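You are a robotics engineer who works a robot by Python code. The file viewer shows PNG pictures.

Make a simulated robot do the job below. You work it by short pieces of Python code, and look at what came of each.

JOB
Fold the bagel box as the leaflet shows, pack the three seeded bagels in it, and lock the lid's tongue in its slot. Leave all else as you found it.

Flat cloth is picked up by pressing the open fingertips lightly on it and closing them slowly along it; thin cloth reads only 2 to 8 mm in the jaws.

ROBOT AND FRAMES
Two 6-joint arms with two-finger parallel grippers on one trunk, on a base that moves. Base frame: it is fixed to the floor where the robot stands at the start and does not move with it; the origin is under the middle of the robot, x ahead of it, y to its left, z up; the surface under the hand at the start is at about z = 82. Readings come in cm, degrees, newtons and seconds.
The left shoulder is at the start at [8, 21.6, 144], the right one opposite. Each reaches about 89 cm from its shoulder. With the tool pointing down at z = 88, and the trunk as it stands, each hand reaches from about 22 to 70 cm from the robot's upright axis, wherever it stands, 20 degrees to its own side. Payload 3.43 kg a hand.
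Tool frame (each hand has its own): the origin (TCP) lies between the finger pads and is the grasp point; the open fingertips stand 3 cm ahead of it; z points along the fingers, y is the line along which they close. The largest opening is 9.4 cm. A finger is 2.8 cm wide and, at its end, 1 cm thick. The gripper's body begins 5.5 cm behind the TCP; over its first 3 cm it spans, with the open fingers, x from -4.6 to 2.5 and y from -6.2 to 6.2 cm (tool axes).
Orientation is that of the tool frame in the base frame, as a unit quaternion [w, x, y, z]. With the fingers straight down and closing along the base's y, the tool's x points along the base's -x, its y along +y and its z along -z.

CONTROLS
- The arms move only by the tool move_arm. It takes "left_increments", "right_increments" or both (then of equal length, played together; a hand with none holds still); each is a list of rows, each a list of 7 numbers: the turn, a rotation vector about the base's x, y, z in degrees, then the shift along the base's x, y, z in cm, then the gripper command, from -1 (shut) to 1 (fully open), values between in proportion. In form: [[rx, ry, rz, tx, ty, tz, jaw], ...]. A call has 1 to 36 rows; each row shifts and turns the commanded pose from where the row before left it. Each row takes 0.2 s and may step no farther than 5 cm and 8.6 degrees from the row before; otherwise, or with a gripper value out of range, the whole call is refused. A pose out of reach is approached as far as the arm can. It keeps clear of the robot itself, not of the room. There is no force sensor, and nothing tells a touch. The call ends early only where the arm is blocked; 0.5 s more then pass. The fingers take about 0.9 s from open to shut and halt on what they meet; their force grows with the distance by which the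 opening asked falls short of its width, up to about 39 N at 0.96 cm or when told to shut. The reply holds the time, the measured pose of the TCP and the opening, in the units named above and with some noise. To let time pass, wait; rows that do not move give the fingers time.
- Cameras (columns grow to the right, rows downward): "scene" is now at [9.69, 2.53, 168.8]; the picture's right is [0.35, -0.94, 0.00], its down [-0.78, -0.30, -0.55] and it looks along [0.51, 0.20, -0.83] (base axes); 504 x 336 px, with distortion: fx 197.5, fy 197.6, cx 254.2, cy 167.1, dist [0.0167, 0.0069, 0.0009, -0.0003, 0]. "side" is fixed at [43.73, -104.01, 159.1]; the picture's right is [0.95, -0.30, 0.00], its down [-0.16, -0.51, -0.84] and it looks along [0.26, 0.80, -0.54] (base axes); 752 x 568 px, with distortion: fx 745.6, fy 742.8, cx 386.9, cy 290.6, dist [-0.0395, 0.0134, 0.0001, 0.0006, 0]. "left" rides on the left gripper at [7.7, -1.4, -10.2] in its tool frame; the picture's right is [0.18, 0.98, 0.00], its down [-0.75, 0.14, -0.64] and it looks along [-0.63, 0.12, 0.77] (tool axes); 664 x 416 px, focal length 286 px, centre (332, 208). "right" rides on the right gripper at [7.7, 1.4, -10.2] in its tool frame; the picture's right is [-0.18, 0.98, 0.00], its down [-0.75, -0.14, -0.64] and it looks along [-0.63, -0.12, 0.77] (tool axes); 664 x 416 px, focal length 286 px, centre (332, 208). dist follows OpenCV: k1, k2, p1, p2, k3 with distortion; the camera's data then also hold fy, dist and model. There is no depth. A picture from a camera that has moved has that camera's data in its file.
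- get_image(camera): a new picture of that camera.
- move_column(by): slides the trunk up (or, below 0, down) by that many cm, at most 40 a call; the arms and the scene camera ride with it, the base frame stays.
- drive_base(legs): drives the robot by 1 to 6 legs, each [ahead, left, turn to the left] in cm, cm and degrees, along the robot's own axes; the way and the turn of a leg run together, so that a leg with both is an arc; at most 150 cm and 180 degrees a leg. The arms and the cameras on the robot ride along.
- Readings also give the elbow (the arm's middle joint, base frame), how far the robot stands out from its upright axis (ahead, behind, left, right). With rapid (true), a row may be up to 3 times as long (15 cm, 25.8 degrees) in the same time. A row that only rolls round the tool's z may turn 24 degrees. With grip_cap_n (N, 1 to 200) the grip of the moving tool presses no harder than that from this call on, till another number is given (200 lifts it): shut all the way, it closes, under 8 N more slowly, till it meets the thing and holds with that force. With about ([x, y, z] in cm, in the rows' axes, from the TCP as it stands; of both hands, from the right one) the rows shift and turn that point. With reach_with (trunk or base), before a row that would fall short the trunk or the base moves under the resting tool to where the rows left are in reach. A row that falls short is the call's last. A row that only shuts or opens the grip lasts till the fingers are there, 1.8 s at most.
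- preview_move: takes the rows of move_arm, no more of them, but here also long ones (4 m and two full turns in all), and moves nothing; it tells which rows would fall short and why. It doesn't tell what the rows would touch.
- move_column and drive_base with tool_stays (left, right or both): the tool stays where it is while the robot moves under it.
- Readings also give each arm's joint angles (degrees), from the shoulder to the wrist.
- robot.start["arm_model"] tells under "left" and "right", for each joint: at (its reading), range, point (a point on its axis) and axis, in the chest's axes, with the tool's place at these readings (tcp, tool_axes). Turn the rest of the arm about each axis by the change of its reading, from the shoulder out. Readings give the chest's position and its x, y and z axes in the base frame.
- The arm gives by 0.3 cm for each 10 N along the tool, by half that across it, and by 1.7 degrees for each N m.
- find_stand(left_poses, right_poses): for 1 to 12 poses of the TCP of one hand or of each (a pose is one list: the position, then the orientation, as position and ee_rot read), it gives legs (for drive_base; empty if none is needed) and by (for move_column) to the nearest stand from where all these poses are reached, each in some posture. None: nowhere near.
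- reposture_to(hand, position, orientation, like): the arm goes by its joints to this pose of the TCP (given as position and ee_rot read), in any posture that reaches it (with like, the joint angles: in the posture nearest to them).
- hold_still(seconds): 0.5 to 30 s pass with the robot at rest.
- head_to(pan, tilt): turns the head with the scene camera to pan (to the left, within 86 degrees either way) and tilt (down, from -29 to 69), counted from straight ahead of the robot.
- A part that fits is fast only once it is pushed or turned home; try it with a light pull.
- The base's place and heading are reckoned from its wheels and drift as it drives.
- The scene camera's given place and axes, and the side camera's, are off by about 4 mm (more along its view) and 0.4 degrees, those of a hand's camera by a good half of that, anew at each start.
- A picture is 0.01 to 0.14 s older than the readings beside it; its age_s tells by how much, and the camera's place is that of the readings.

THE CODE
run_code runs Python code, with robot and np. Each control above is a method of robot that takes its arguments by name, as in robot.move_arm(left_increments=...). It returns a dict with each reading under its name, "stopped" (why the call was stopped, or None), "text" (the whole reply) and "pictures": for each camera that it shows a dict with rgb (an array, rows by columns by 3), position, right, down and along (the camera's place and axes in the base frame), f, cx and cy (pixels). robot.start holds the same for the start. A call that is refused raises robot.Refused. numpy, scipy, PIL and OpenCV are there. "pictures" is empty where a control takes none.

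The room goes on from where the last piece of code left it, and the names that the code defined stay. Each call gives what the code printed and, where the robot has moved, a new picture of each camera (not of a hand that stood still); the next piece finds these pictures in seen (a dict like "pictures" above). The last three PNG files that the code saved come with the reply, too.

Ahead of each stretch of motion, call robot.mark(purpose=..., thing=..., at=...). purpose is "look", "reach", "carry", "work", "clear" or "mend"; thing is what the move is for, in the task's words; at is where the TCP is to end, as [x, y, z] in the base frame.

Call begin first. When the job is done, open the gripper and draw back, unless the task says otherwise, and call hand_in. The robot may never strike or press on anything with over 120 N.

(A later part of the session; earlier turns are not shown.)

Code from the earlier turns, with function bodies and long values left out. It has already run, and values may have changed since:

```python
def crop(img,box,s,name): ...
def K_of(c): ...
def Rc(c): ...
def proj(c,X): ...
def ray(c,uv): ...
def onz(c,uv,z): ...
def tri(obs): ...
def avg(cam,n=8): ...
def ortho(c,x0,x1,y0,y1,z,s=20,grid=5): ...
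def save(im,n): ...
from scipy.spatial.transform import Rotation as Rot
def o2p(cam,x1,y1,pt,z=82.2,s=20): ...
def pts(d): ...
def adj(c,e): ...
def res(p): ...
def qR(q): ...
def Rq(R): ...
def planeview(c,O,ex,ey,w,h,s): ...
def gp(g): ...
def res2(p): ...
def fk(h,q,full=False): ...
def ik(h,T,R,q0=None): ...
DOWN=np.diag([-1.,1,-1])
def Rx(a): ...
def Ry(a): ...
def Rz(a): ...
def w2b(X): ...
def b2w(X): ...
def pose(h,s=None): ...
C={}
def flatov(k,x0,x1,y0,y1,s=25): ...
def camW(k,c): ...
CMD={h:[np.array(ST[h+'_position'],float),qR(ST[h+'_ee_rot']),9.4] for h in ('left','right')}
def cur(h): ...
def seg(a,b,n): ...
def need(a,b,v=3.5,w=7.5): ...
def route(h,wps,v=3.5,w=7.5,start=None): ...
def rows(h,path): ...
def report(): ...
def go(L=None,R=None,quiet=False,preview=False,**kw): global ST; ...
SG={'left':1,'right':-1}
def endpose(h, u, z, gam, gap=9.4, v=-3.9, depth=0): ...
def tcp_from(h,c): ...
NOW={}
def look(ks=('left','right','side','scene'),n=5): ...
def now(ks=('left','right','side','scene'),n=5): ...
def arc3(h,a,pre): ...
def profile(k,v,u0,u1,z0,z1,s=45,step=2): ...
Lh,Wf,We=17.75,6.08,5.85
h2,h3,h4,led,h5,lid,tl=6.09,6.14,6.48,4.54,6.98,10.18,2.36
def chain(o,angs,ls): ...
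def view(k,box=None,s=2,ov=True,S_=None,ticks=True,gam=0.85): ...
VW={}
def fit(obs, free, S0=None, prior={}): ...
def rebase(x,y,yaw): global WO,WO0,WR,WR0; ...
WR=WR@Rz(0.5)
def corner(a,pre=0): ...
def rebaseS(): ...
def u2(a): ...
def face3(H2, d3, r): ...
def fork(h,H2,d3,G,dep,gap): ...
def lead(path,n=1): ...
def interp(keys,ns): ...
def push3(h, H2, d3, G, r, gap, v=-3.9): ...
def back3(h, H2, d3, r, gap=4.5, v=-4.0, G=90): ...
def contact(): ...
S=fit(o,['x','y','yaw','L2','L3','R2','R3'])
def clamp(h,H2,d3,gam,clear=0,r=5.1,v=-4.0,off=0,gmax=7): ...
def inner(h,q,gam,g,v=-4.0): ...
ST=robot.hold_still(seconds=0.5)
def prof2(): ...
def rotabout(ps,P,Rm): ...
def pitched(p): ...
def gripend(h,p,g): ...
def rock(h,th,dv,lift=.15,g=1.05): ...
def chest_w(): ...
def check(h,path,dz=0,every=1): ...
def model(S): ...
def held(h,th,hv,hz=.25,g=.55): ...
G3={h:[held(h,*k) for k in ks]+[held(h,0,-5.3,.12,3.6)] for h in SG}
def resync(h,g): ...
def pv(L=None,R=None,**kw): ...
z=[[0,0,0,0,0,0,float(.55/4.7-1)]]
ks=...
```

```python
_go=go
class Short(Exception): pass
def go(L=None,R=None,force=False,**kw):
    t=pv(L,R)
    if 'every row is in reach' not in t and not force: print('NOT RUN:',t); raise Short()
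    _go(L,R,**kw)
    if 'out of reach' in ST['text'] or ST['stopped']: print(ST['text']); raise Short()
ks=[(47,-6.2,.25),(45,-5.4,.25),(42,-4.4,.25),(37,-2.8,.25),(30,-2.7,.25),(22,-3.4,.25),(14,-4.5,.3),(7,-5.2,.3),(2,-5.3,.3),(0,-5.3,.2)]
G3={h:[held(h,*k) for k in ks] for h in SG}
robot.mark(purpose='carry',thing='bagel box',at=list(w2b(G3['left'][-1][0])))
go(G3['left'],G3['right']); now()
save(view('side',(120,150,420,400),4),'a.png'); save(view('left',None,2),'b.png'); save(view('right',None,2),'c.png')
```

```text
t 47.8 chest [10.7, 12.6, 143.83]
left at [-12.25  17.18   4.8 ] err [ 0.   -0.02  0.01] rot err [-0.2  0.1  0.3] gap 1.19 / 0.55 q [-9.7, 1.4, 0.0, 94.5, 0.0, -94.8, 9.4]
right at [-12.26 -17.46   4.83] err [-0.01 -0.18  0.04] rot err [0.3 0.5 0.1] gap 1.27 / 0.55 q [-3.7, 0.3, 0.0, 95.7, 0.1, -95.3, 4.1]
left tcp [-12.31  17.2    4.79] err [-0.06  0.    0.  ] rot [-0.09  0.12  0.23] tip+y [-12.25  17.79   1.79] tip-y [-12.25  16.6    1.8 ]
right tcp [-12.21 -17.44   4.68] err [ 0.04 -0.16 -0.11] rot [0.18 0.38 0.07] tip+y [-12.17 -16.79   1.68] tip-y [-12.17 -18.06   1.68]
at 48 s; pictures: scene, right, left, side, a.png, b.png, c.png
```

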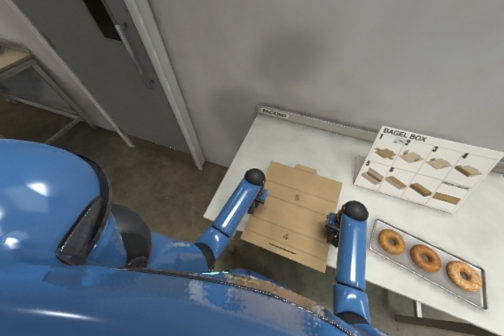

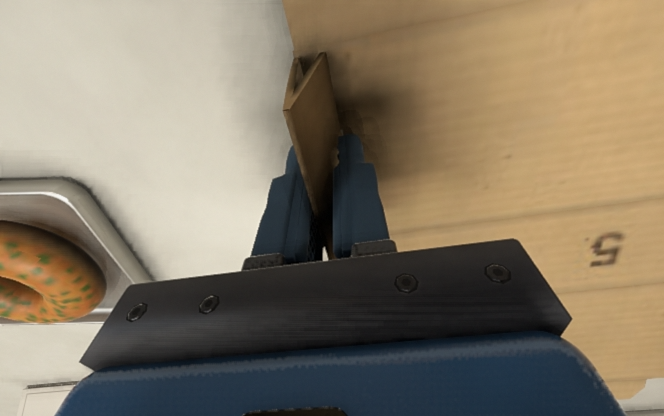

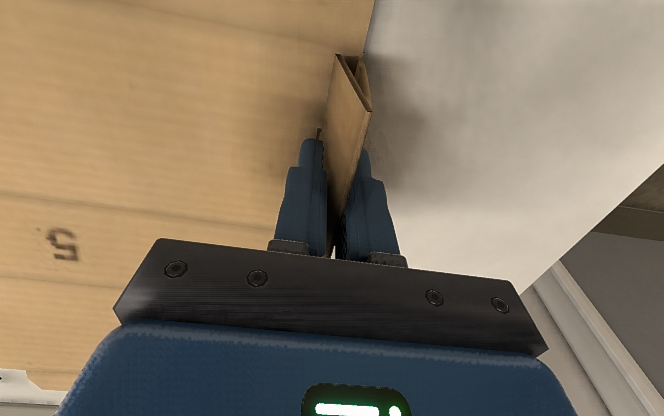

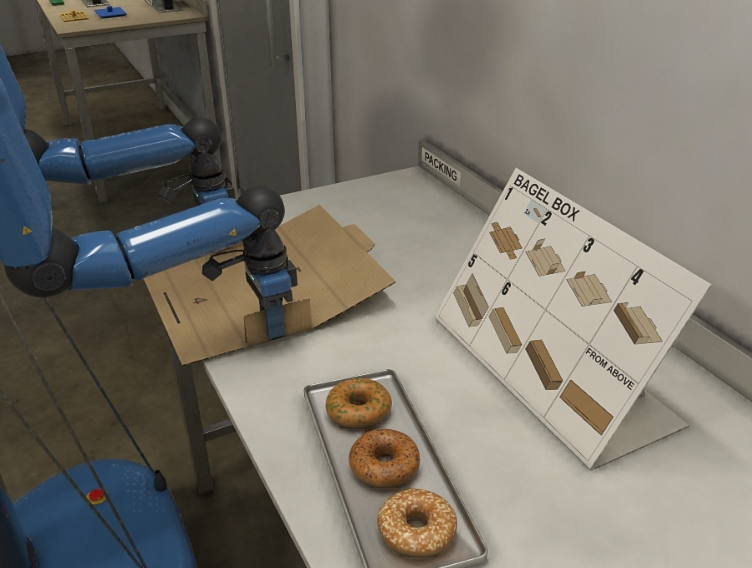

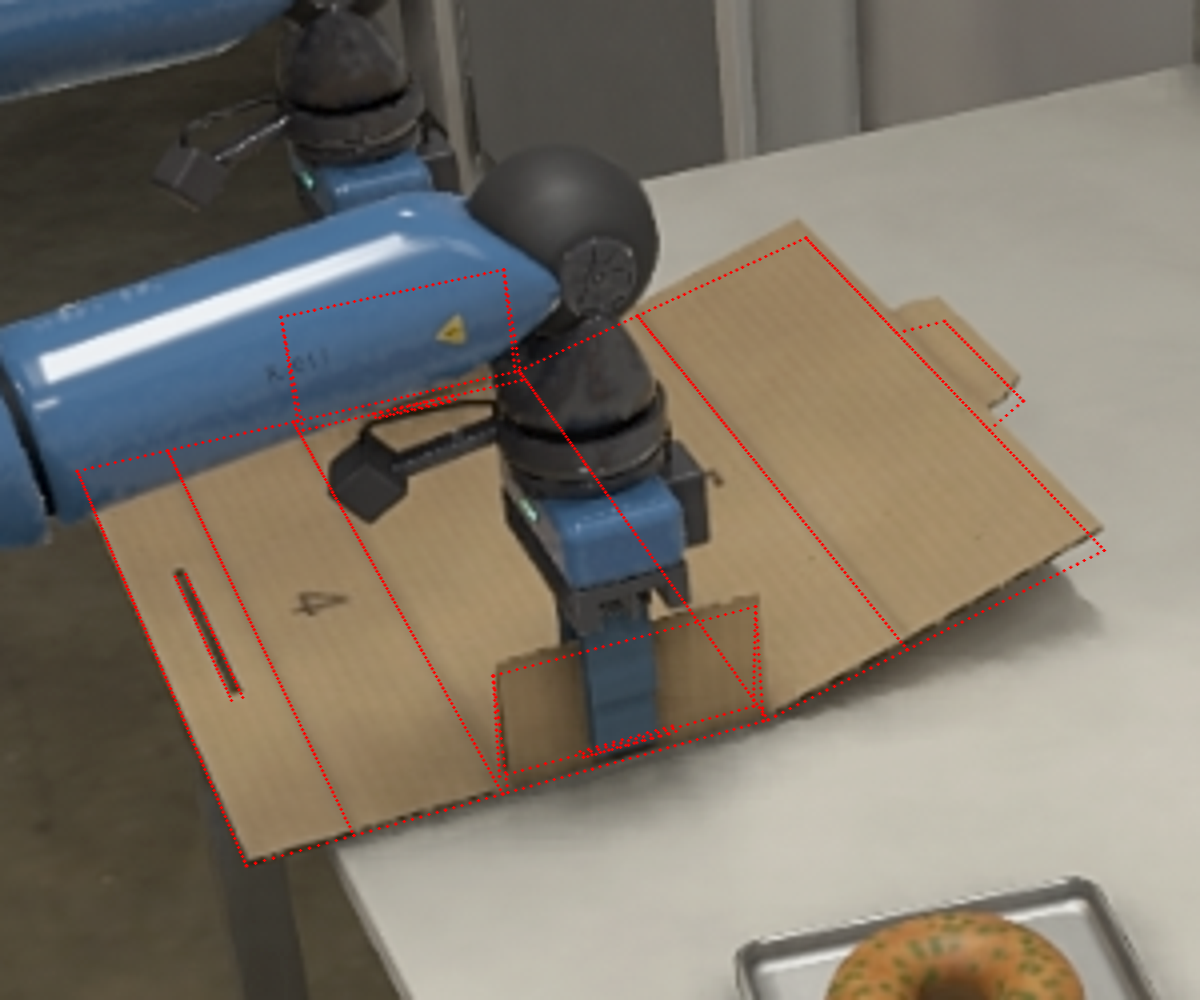

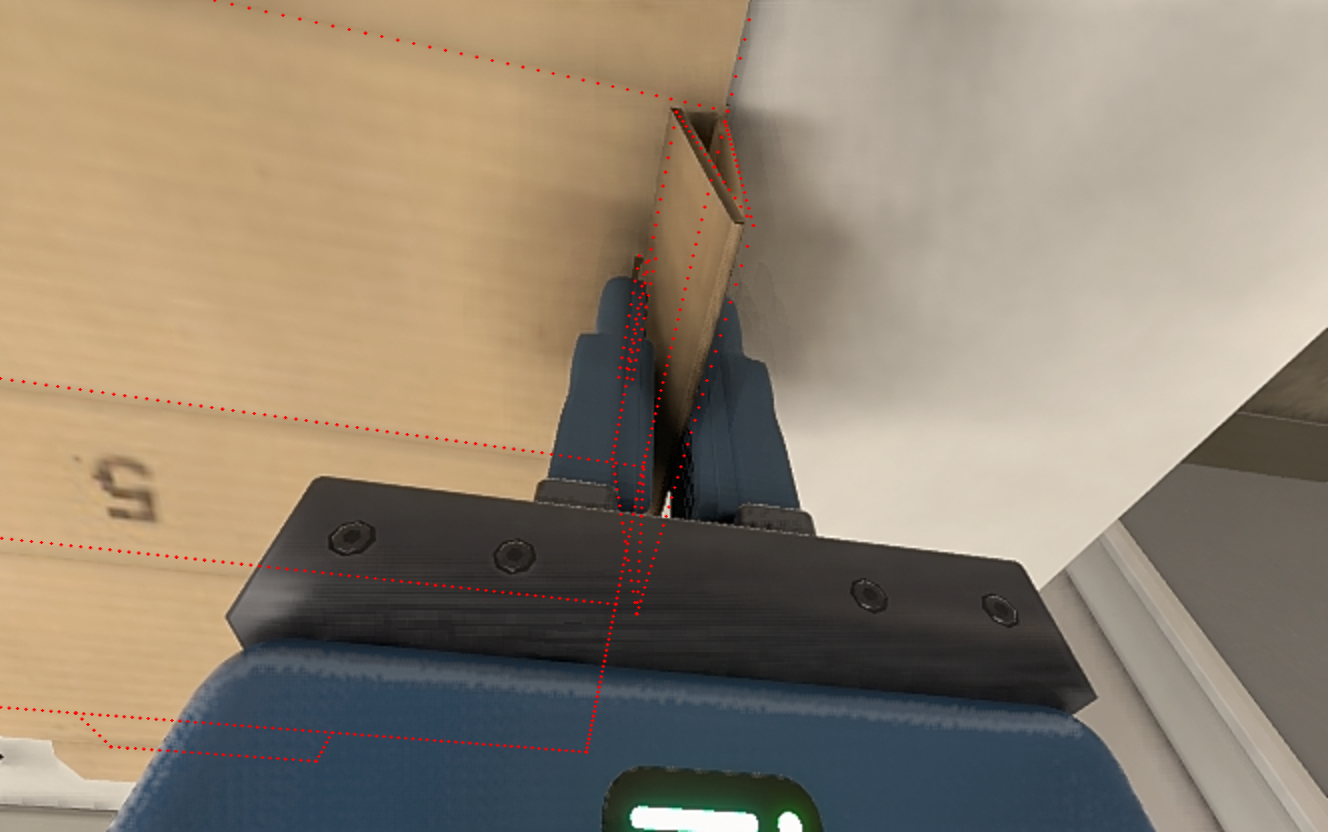

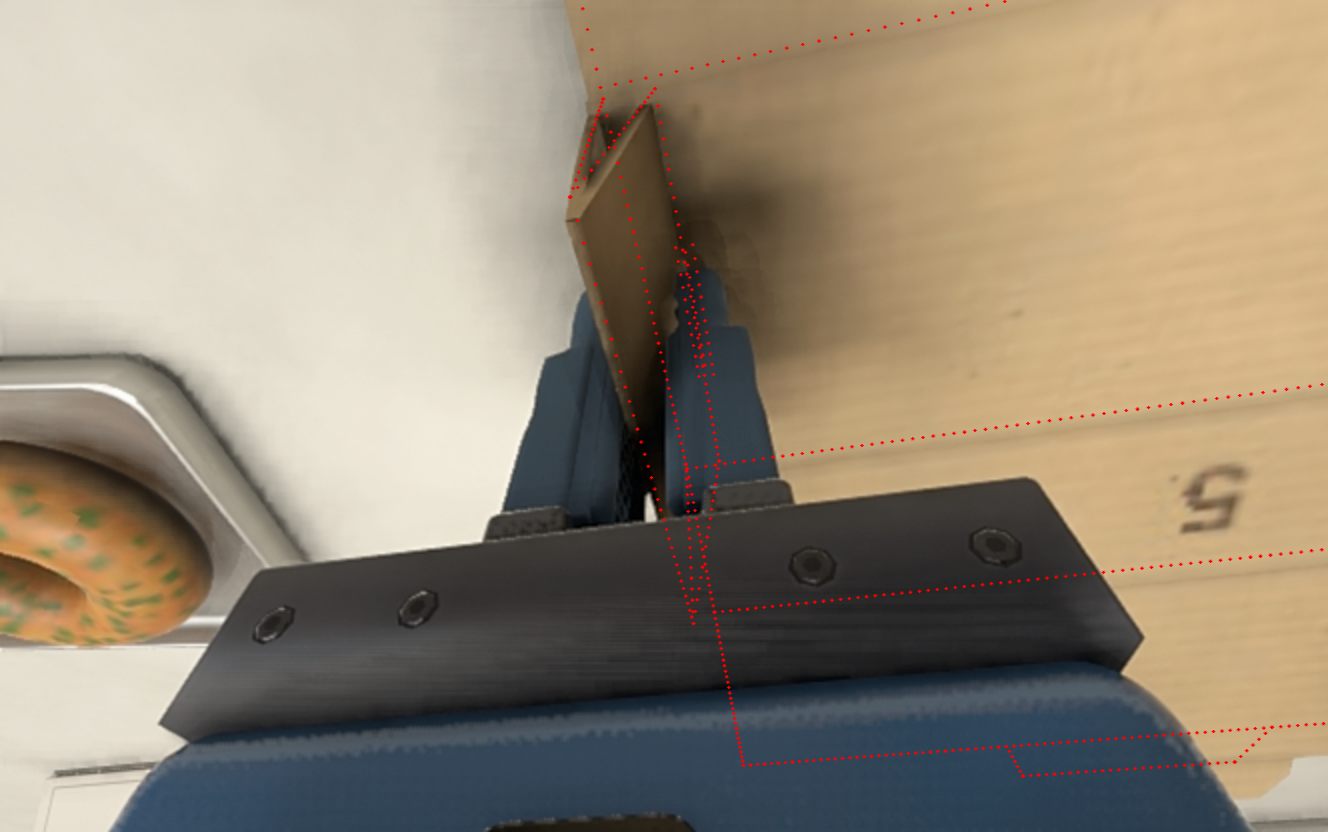

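```python
S.update(x=-11.25,y=-0.08,z=0,pit=0,B1=17,B2=0,F1=0,F2=0,yaw=0); rebaseS()
RV=Rz(90)@DOWN
def frontpose(s,z,gam,gap=9.4,u=-6.2,depth=0):
    R=Ry(-gam)@RV; return (np.array([-s,u,z])-R@np.array([0,gap/2,3-depth]),R,gap)
def up(ps,dz,g): return (ps[0]+[0,0,dz],ps[1],g)
l,r_=cur('left'),cur('right')
PL=route('left',[up(l,0,3.6)+(1,),up(l,6.2,3.6)+(2,),(np.array([1.7,8.0,10.8]),DOWN,9.4,4),(np.array([1.7,8.0,4.2]),DOWN,9.4,3),(np.array([1.7,8.0,3.0]),DOWN,9.4,2),(np.array([1.7,8.0,2.2]),DOWN,9.4,2)])
e=frontpose(18.4,-.2,17)
mid=seg(up(r_,6.2,3.6),frontpose(18.6,5.5,17),11)
PR=route('right',[up(r_,0,3.6)+(1,),up(r_,6.2,3.6)+(2,)])+mid+route('right',[frontpose(18.4,0,17,depth=1.4)+(3,)],start=mid[-1])
print(pv(PL,PR)); check('right',PR,every=4)
for x,R,g in PR: print((x+R@[0,g/2,3]).round(1),(x+R@[0,-g/2,3]).round(1))
```

```text
every row is in reach
0 [ -1.  -17.2   4.8] [ -4.   0.  96.  -0. -95.   5.] 0.0 cam z 14.9
4 [ -3.5 -15.2  10.8] [  -9.   -4.  111.   -3. -104.   -7.] 0.0 cam z 20.5
8 [ -8.6 -11.2  10.3] [-21. -13. 118.  -7. -97. -28.] 0.0 cam z 19.6
12 [-13.7  -7.2   9.9] [-36. -21. 123. -10. -90. -46.] 0.0 cam z 19.2
16 [-14.4  -6.2   2.9] [-39. -22. 110. -11. -76. -49.] 0.0 cam z 12.3
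[ -0.9 -15.4   1.8] [ -0.9 -19.    1.8]
[ -0.9 -15.4   4.9] [ -0.9 -19.    4.9]
[ -0.9 -15.4   8. ] [ -0.9 -19.    8. ]
[ -2.4 -14.2   7.8] [ -1.9 -18.3   7.9]
[ -4.  -13.1   7.7] [ -2.7 -17.5   7.9]
[ -5.6 -12.    7.5] [ -3.5 -16.7   7.9]
[ -7.2 -11.    7.3] [ -4.2 -15.8   7.9]
[ -8.9 -10.    7. ] [ -4.9 -14.7   7.9]
[-10.6  -9.2   6.8] [ -5.6 -13.6   7.9]
[-12.3  -8.4   6.5] [ -6.3 -12.3   8. ]
[-13.9  -7.7   6.3] [ -7. -11.   8.]
[-15.6  -7.1   6. ] [-7.8 -9.5  8.1]
[-17.1  -6.6   5.8] [-8.7 -7.9  8.2]
[-18.6  -6.2   5.5] [-9.6 -6.2  8.2]
[-18.4  -6.2   3.2] [-9.4 -6.2  6. ]
[-18.2  -6.2   0.9] [-9.2 -6.2  3.7]
[-18.   -6.2  -1.3] [-9.  -6.2  1.4]
at 48 s; pictures: scene, side
```

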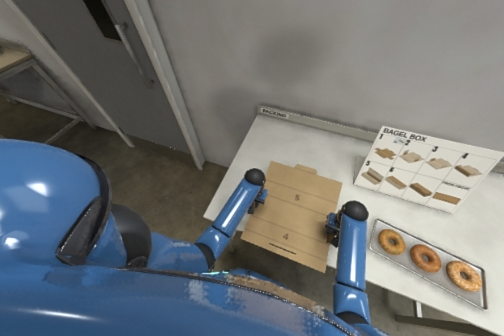

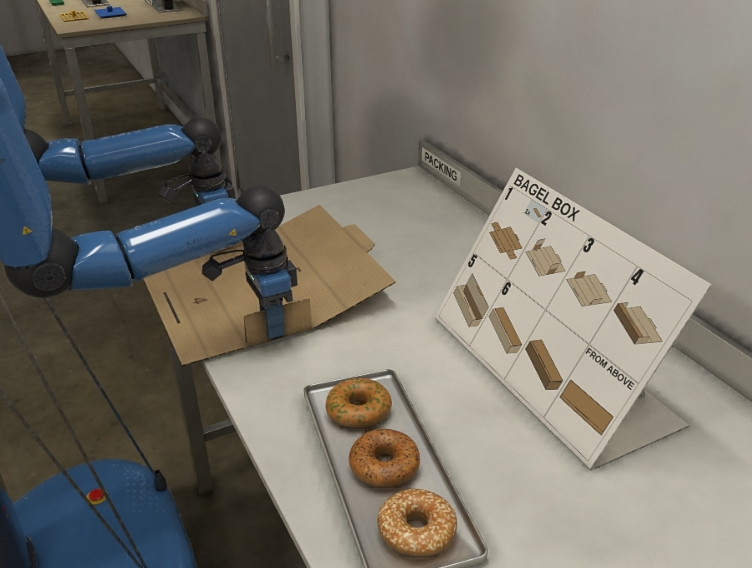

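```python
robot.mark(purpose='reach',thing='front flap of the box (step 4)',at=list(w2b(PR[-1][0])))
go(PL,PR); now()
save(view('side',(100,150,420,400),4),'a.png'); save(view('left',None,2),'b.png'); save(view('right',None,2),'c.png')
```

```text
t 52.1 chest [10.42, 12.58, 143.96]
left at [1.7  7.74 3.31] err [-0.   -0.26  1.11] rot err [ 0.1 -0.1 -0.3] gap 9.35 / 9.4 q [-21.8, 11.0, 0.0, 79.6, -0.1, -90.7, 20.9]
right at [-14.35  -6.13   3.11] err [0.02 0.07 0.21] rot err [-0.6 -1.4 -0.5] gap 9.36 / 9.4 q [-39.7, -21.5, 0.0, 110.4, -12.5, -75.6, -47.6]
left tcp [1.63 7.82 3.25] err [-0.07 -0.18  1.05] rot [ 0.17 -0.01 -0.37] tip+y [ 1.66 12.5   0.26] tip-y [1.6  3.15 0.23]
right tcp [-14.4   -6.18   2.99] err [-0.02  0.02  0.08] rot [-0.37 -1.19 -0.52] tip+y [-17.91  -6.18  -1.32] tip-y [-9.01 -6.24  1.6 ]
at 52 s; pictures: scene, right, left, side, a.png, b.png, c.png
```

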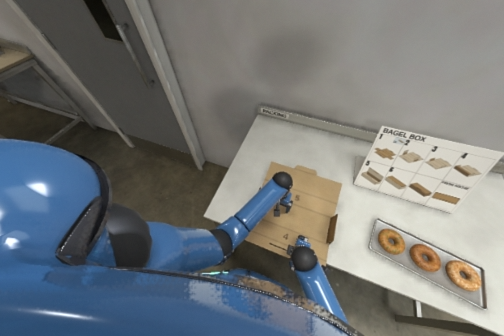

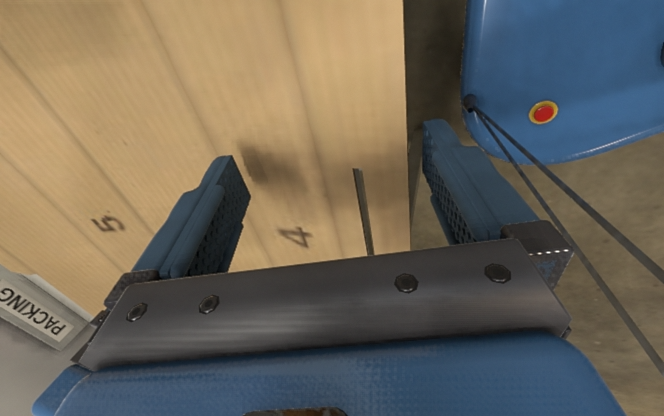

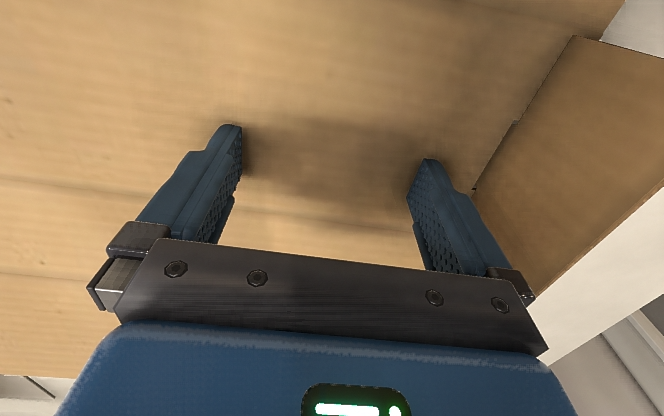

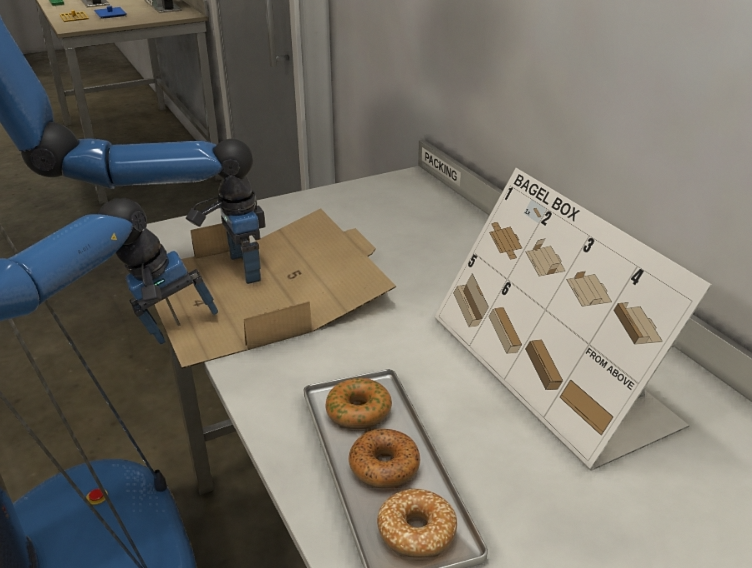

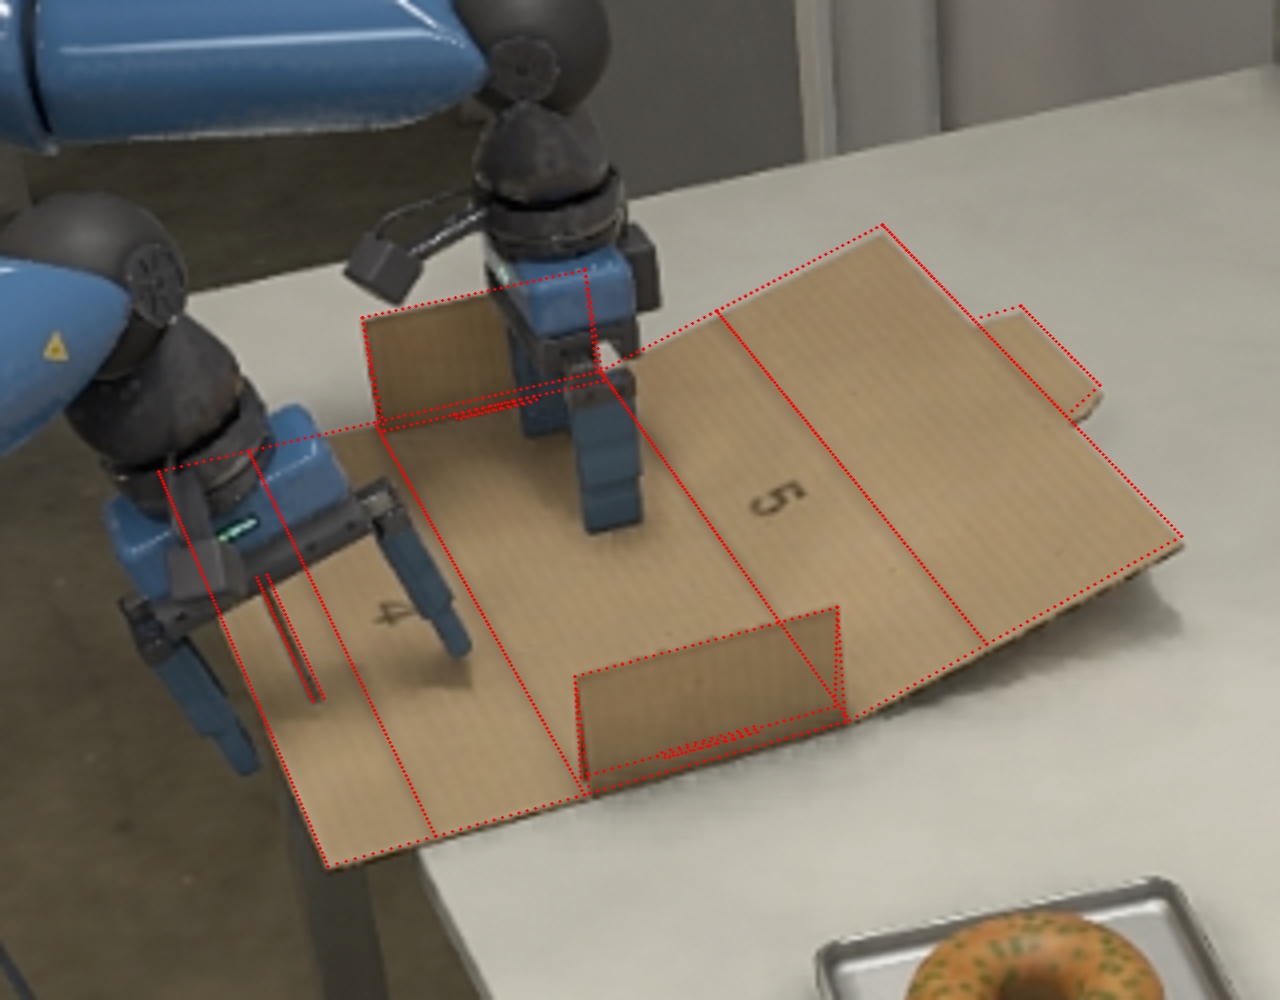

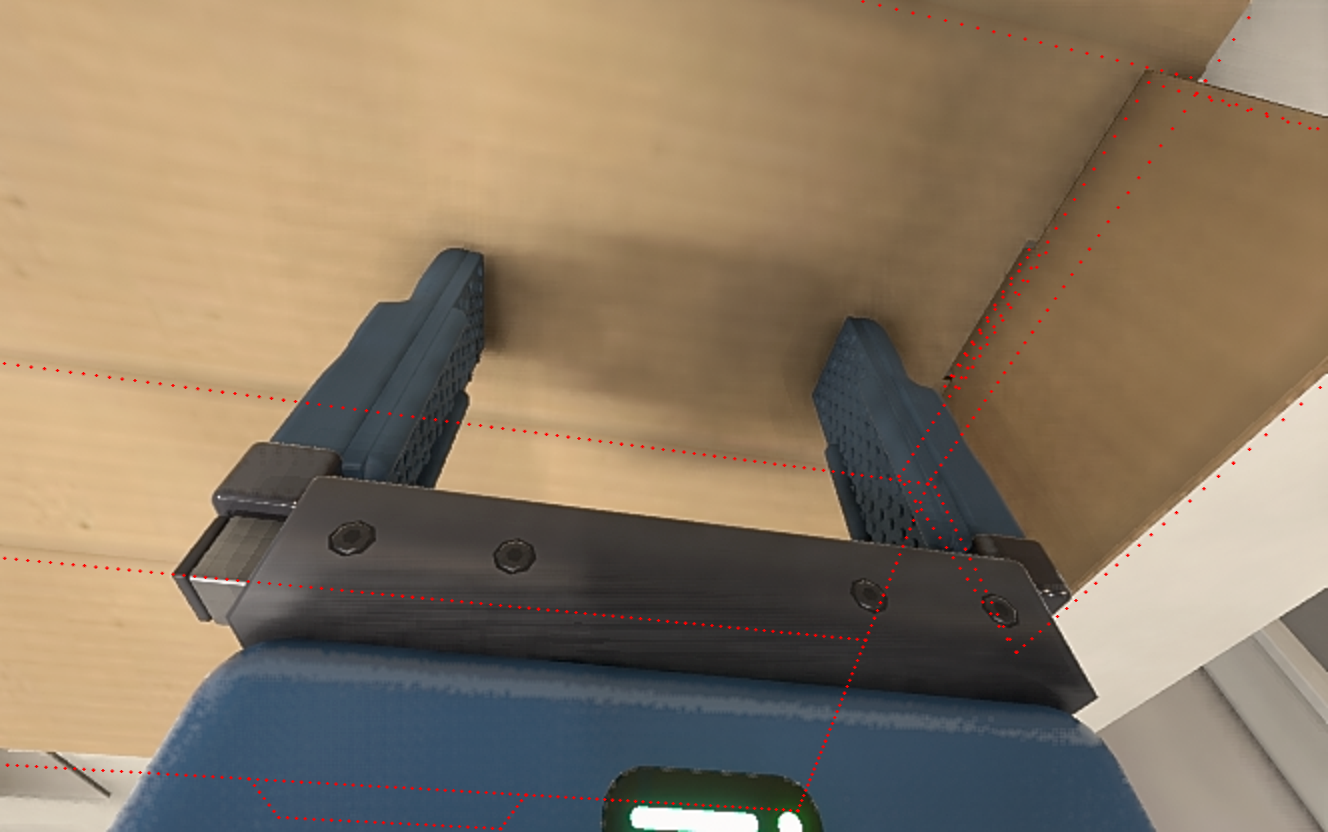

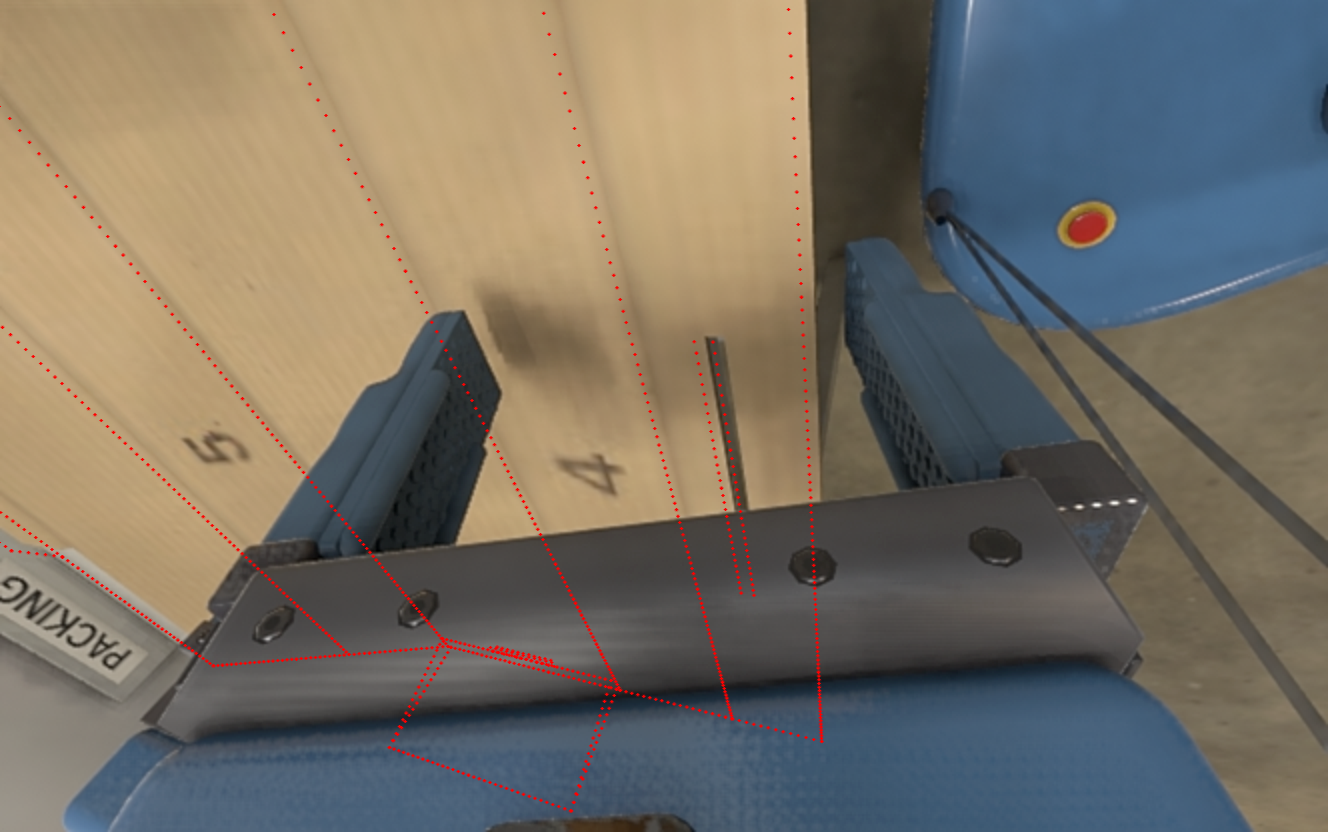

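```python
CMD['right'][1]=WR@Rot.from_rotvec(np.radians([-.5,-1.05,-.35])).as_matrix()@WR.T@CMD['right'][1]; CMD['right'][0]=CMD['right'][0]+[0,0,.1]
S.update(x=-.2,y=-.05); rebaseS(); S['B1']=16.3
def faceF(F1,d,r,off=.15): return np.array([Wf,.1])+h4*u2(F1)+r*u2(d)+off*u2(d-90)
def pushF(F1,d,gam,dep=1.35,pre=0,off=.15,gap=9.4):
    if d<=90-gam:   # the ledge's edge rides on the pad
        return frontpose(*faceF(F1,d,led-pre,off),gam,gap,depth=dep)
    q=faceF(F1,d,led-dep-pre,off)
    if d>180-gam: q=q+np.sin(np.radians(d-180+gam))*u2(d-90)
    return frontpose(*q,gam,gap)
keys=[(0,0,17,.15),(12,22,15,.2),(30,50,10,.15),(50,78,6,0),(69,105,3,0),(80,135,0,0),(85,158,0,0),(87,174,0,0)]
PR=route('right',[pushF(0,0,17,pre=.15)+(2,)])+[pushF(k[0],k[1],k[2],pre=k[3]) for k in interp(keys,[3,3,3,3,2,2,2])]
robot.mark(purpose='work',thing='front wall and ledge (step 4)',at=list(w2b(PR[-1][0])))
go(None,PR); now(); S.update(F1=87,F2=87)
save(view('side',(130,150,420,400),4),'a.png'); save(view('left',None,2),'b.png'); save(view('right',None,2),'c.png')
```

```text
t 56.5 chest [10.4, 12.53, 143.96]
left at [2.43 7.62 3.17] err [ 0.53 -0.43  0.97] rot err [ 0.1 -0.7  0.9] gap 9.36 / 9.4 q [-21.8, 11.5, 0.0, 79.0, -0.2, -90.0, 22.1]
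right at [ 0.91 -6.19 10.51] err [-0.52  0.01  0.46] rot err [0.2 2.1 0.8] gap 9.37 / 9.4 q [-19.0, 9.3, 0.0, 94.7, 0.8, -106.0, -71.0]
left tcp [2.41 7.85 3.32] err [ 0.51 -0.2   1.12] rot [ 0.11 -0.74  0.85] tip+y [ 2.38 12.53  0.33] tip-y [2.52 3.17 0.31]
right tcp [ 0.75 -6.28 10.34] err [-0.69 -0.08  0.29] rot [0.13 2.02 0.56] tip+y [-4.04 -6.32  7.51] tip-y [ 5.32 -6.23  7.18]
at 56 s; pictures: scene, right, left, side, a.png, b.png, c.png
```

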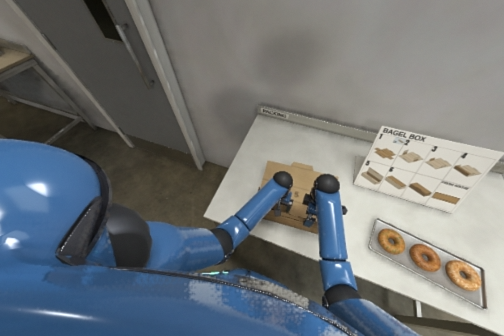

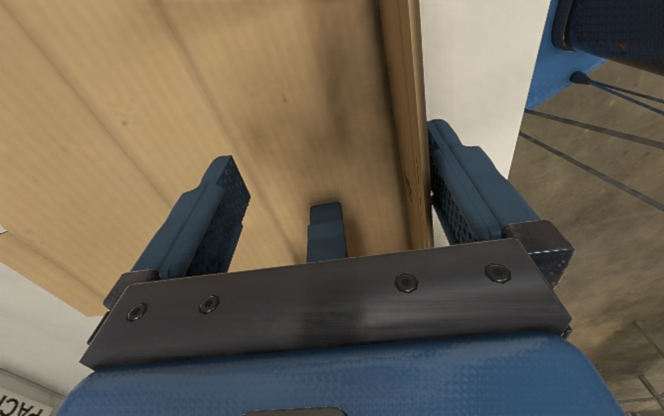

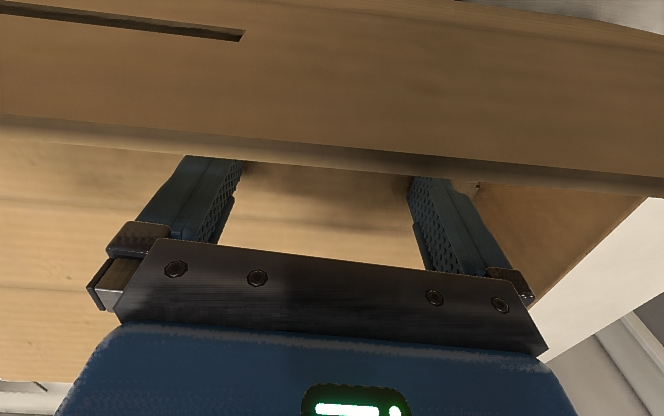

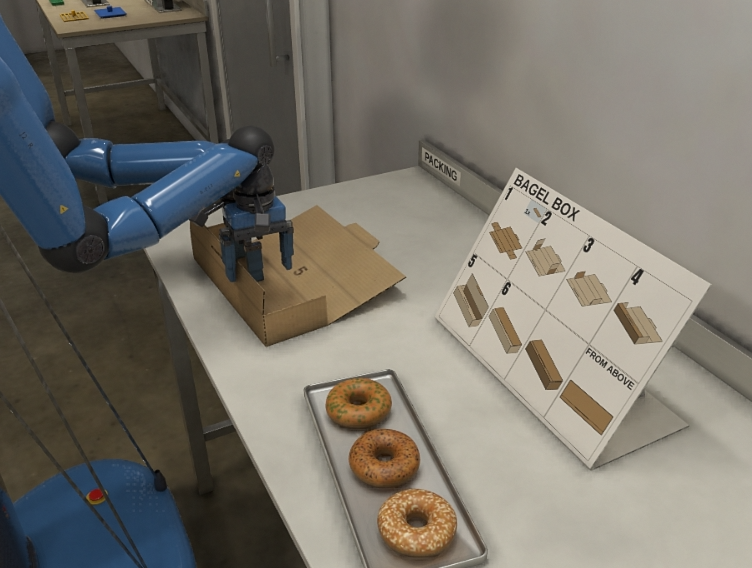

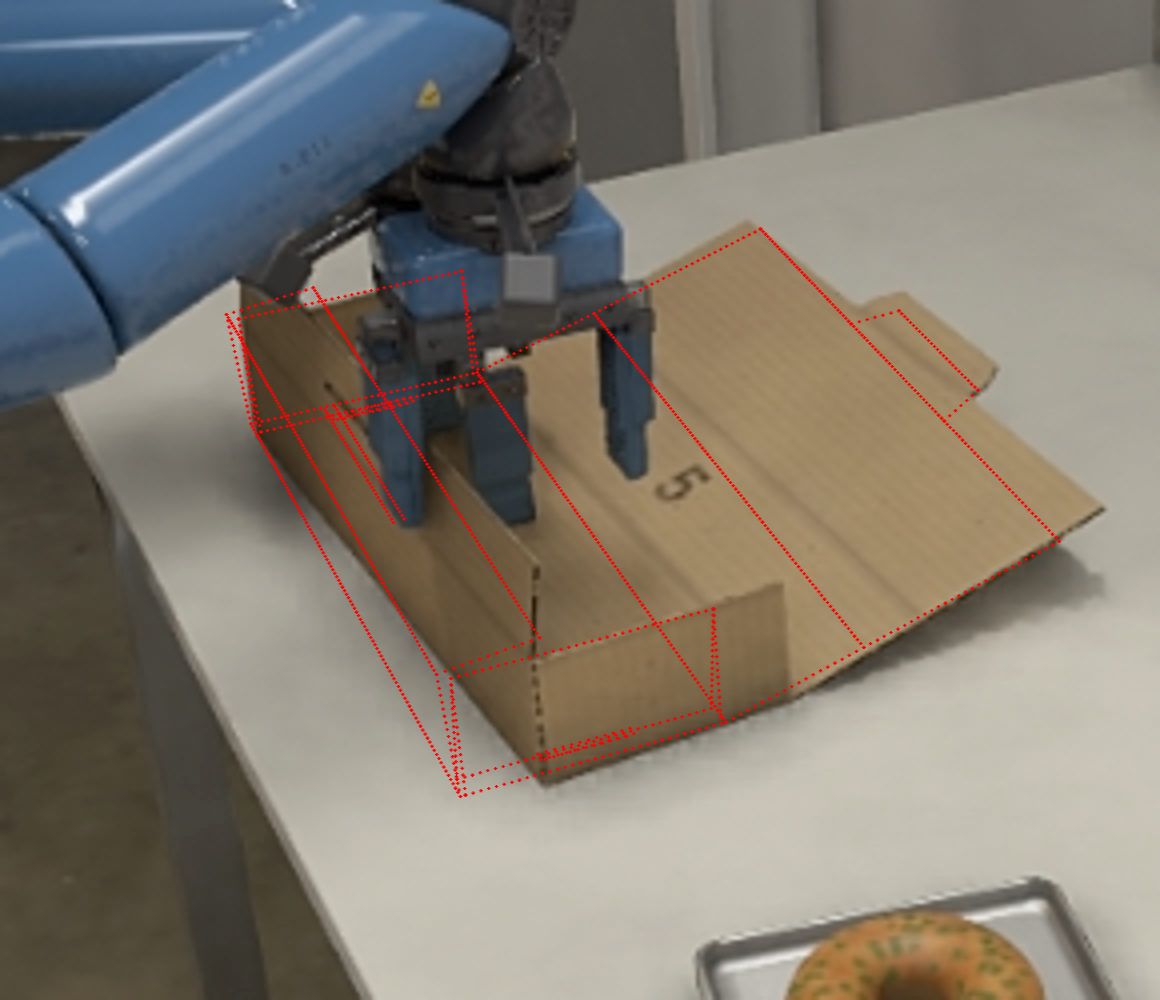

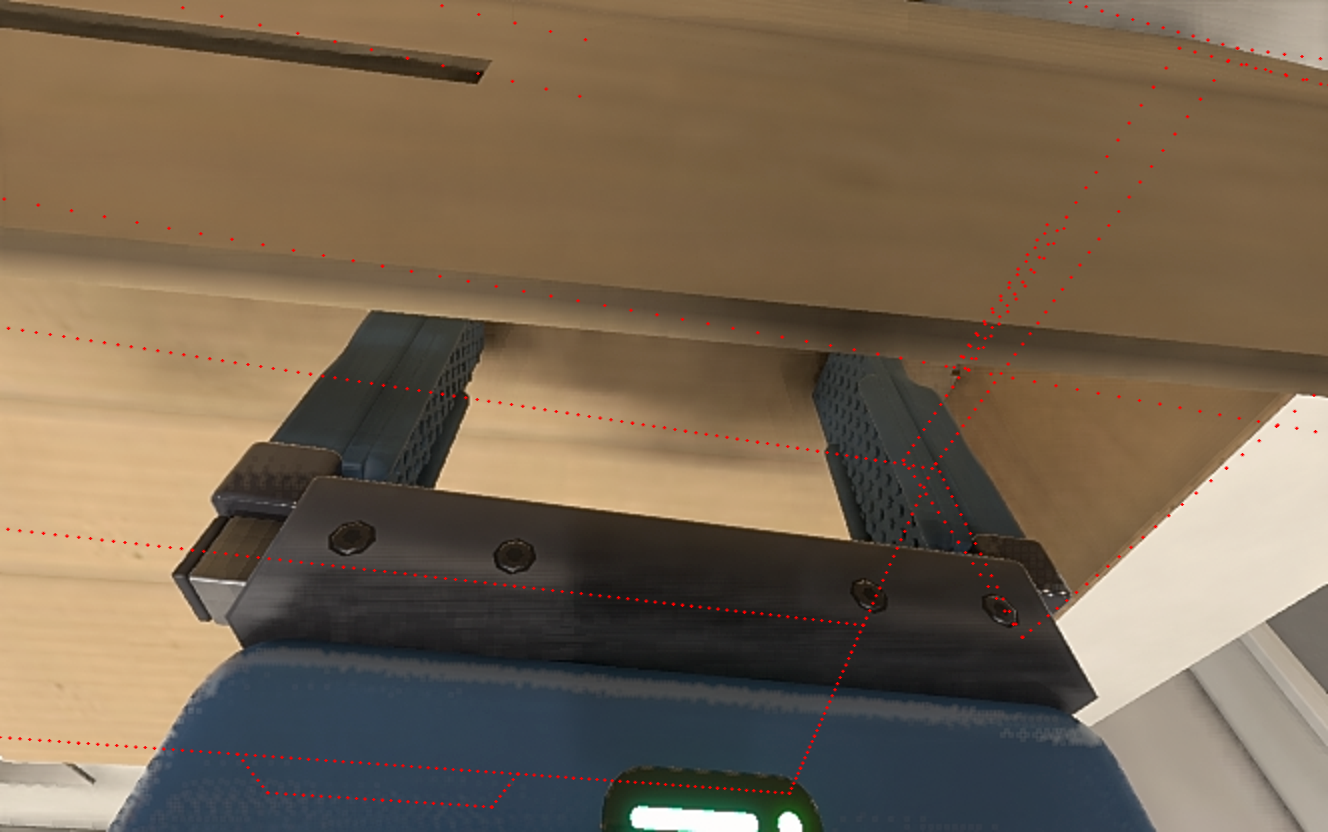

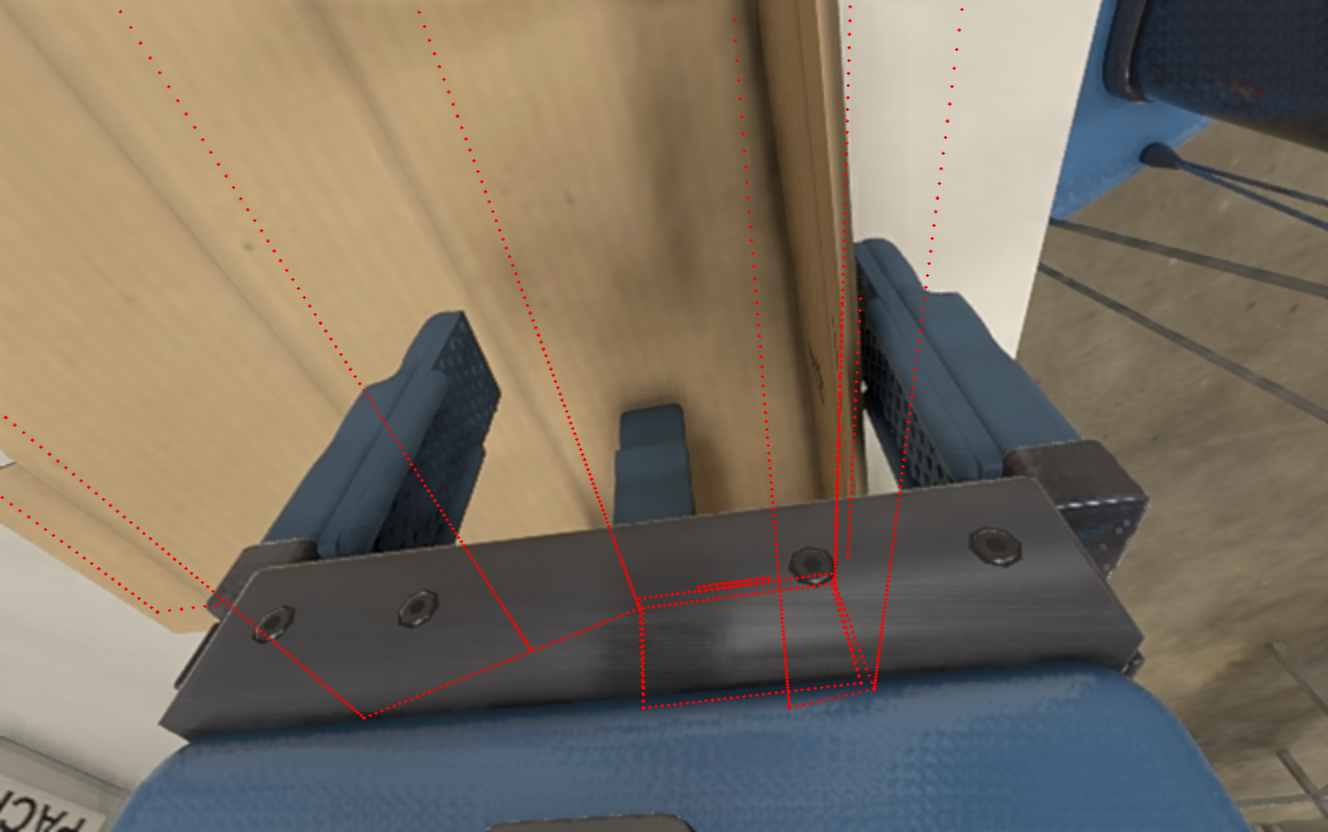

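```python
S.update(x=2,yaw=8,F1=90,F2=5)
o=[('side','F2R',(536,568)),('side','F0R',(547,784)),('side','RMB',(781,583)),('side','B2R',(1104,507)),('side','B2L',(750,222)),('side','T1L',(903,293)),('side','T1R',(997,368)),('side','F2L',(240,277)),
('left','B2L-B2R',(10,762)),('left','B1L-B1R',(10,568)),('left','B0L-B0R',(10,392)),('left','B0L-B0R',(800,460)),('left','LsBi',(953,373)),('left','F2L-F2R',(10,265)),('left','F2L-F2R',(1320,385)),
('right','B0L-B0R',(315,10)),('right','B0L-B0R',(565,440)),('right','B1L-B1R',(10,30)),('right','F0L-F0R',(765,10))]
S=fit(o,['x','y','yaw','F1','F2','B1'])
Q,_=model(S); a,b=Q['F2L'],Q['F2R']; c=C['left']['position']; t=(c-a)@(b-a)/((b-a)@(b-a)); print('cam',c.round(2),'edge',(a+t*(b-a)).round(2))
save(view('side',(170,190,270,280),12),'a.png')
```

```text
{'x': 1.54, 'y': -0.16, 'yaw': 5.16, 'F1': 80.7, 'F2': 42.39, 'B1': 15.59} res [ 2.4  1.9 -2.9  0.  -1.2  0.7 -1.2  0.3 -0.9 -0.7 -0.5  0.  -0.8 -0.3
  3.3 -7.7 -1.2  0.9  0.1 -1.8 -0.7 -2.3 -1.2  0.5 -0.2  7.  -1.   1.8]
cam [-5.65  6.29 13.57] edge [-3.72  6.47 10.4 ]
at 56 s; pictures: a.png
```

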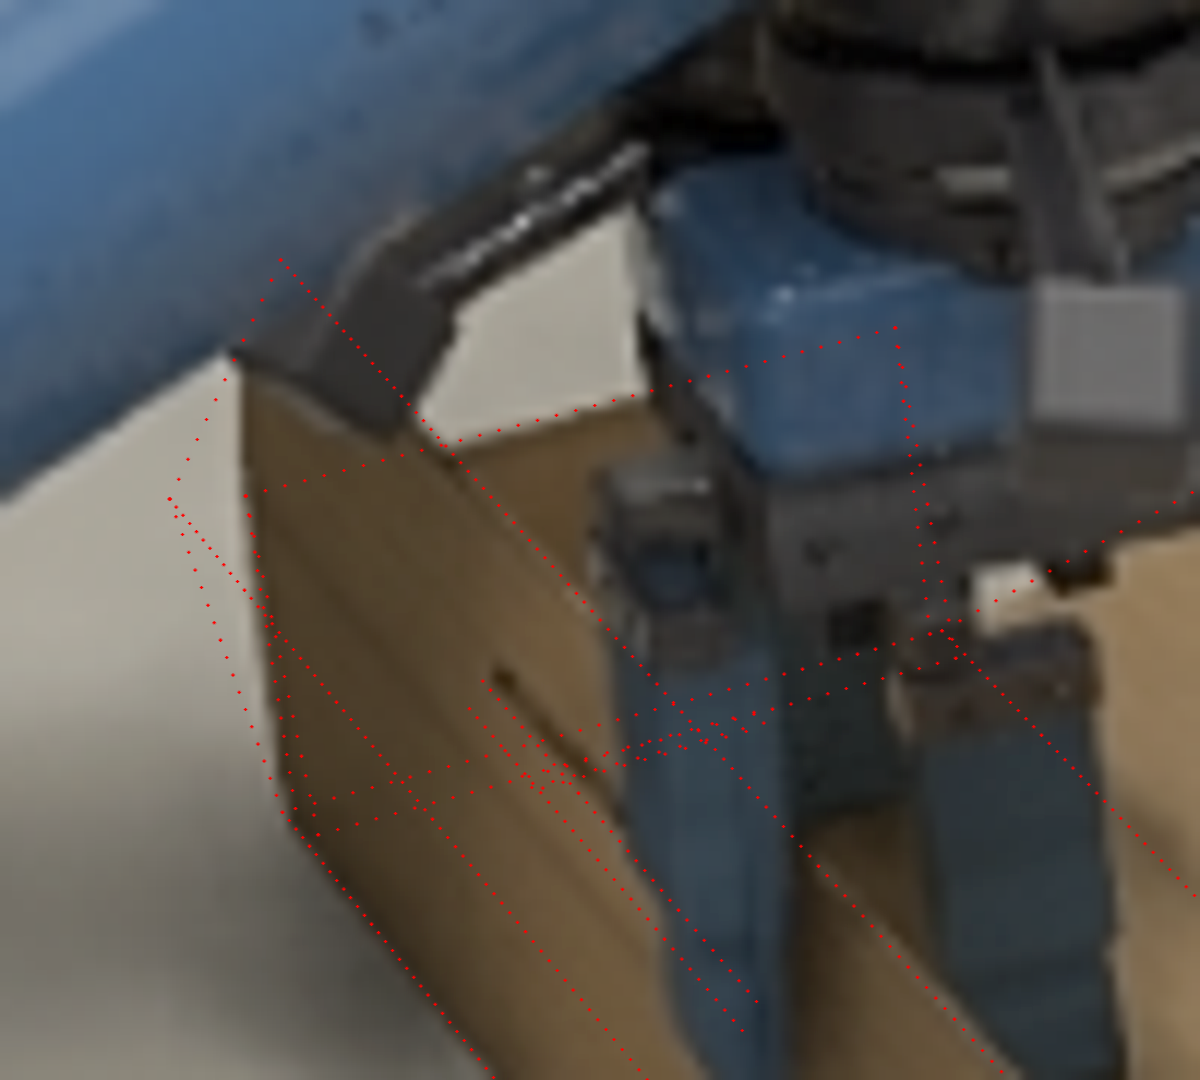

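```python
VW['side']=((130,150,420,400),4)
o=[q for q in o if q[1]!='F2L']+[('side','F0L',(257,433)),('side','F1L',(241,320)),('side','F1R',(535,657)),('side','F2L-F2R',(435,450))]
S=fit(o,['x','y','yaw','F1','F2','B1'])
Q,_=model(S); a,b=Q['F2L'],Q['F2R']; t=(c-a)@(b-a)/((b-a)@(b-a)); print('cam',c.round(2),'edge',(a+t*(b-a)).round(2))
save(view('side',(130,150,420,400),4),'a.png'); save(view('left',None,2),'b.png'); save(view('right',None,2),'c.png')
```

```text
{'x': 1.54, 'y': -0.19, 'yaw': 5.22, 'F1': 93.77, 'F2': 3.21, 'B1': 15.6} res [-0.4 -1.1 -2.7  0.1 -1.1  0.7 -1.1  0.3 -1.  -0.7 -0.5  0.1 -0.7 -0.3
 -1.1  1.   0.2 -1.9 -1.2 -2.6 -0.6  0.8 -0.1  6.9 -0.9  1.9 -0.8 -0.6
  0.8 -0.6 -0.8  0.2 -0.2]
cam [-5.65  6.29 13.57] edge [-4.19  6.43 11.17]
at 56 s; pictures: a.png, b.png, c.png
```

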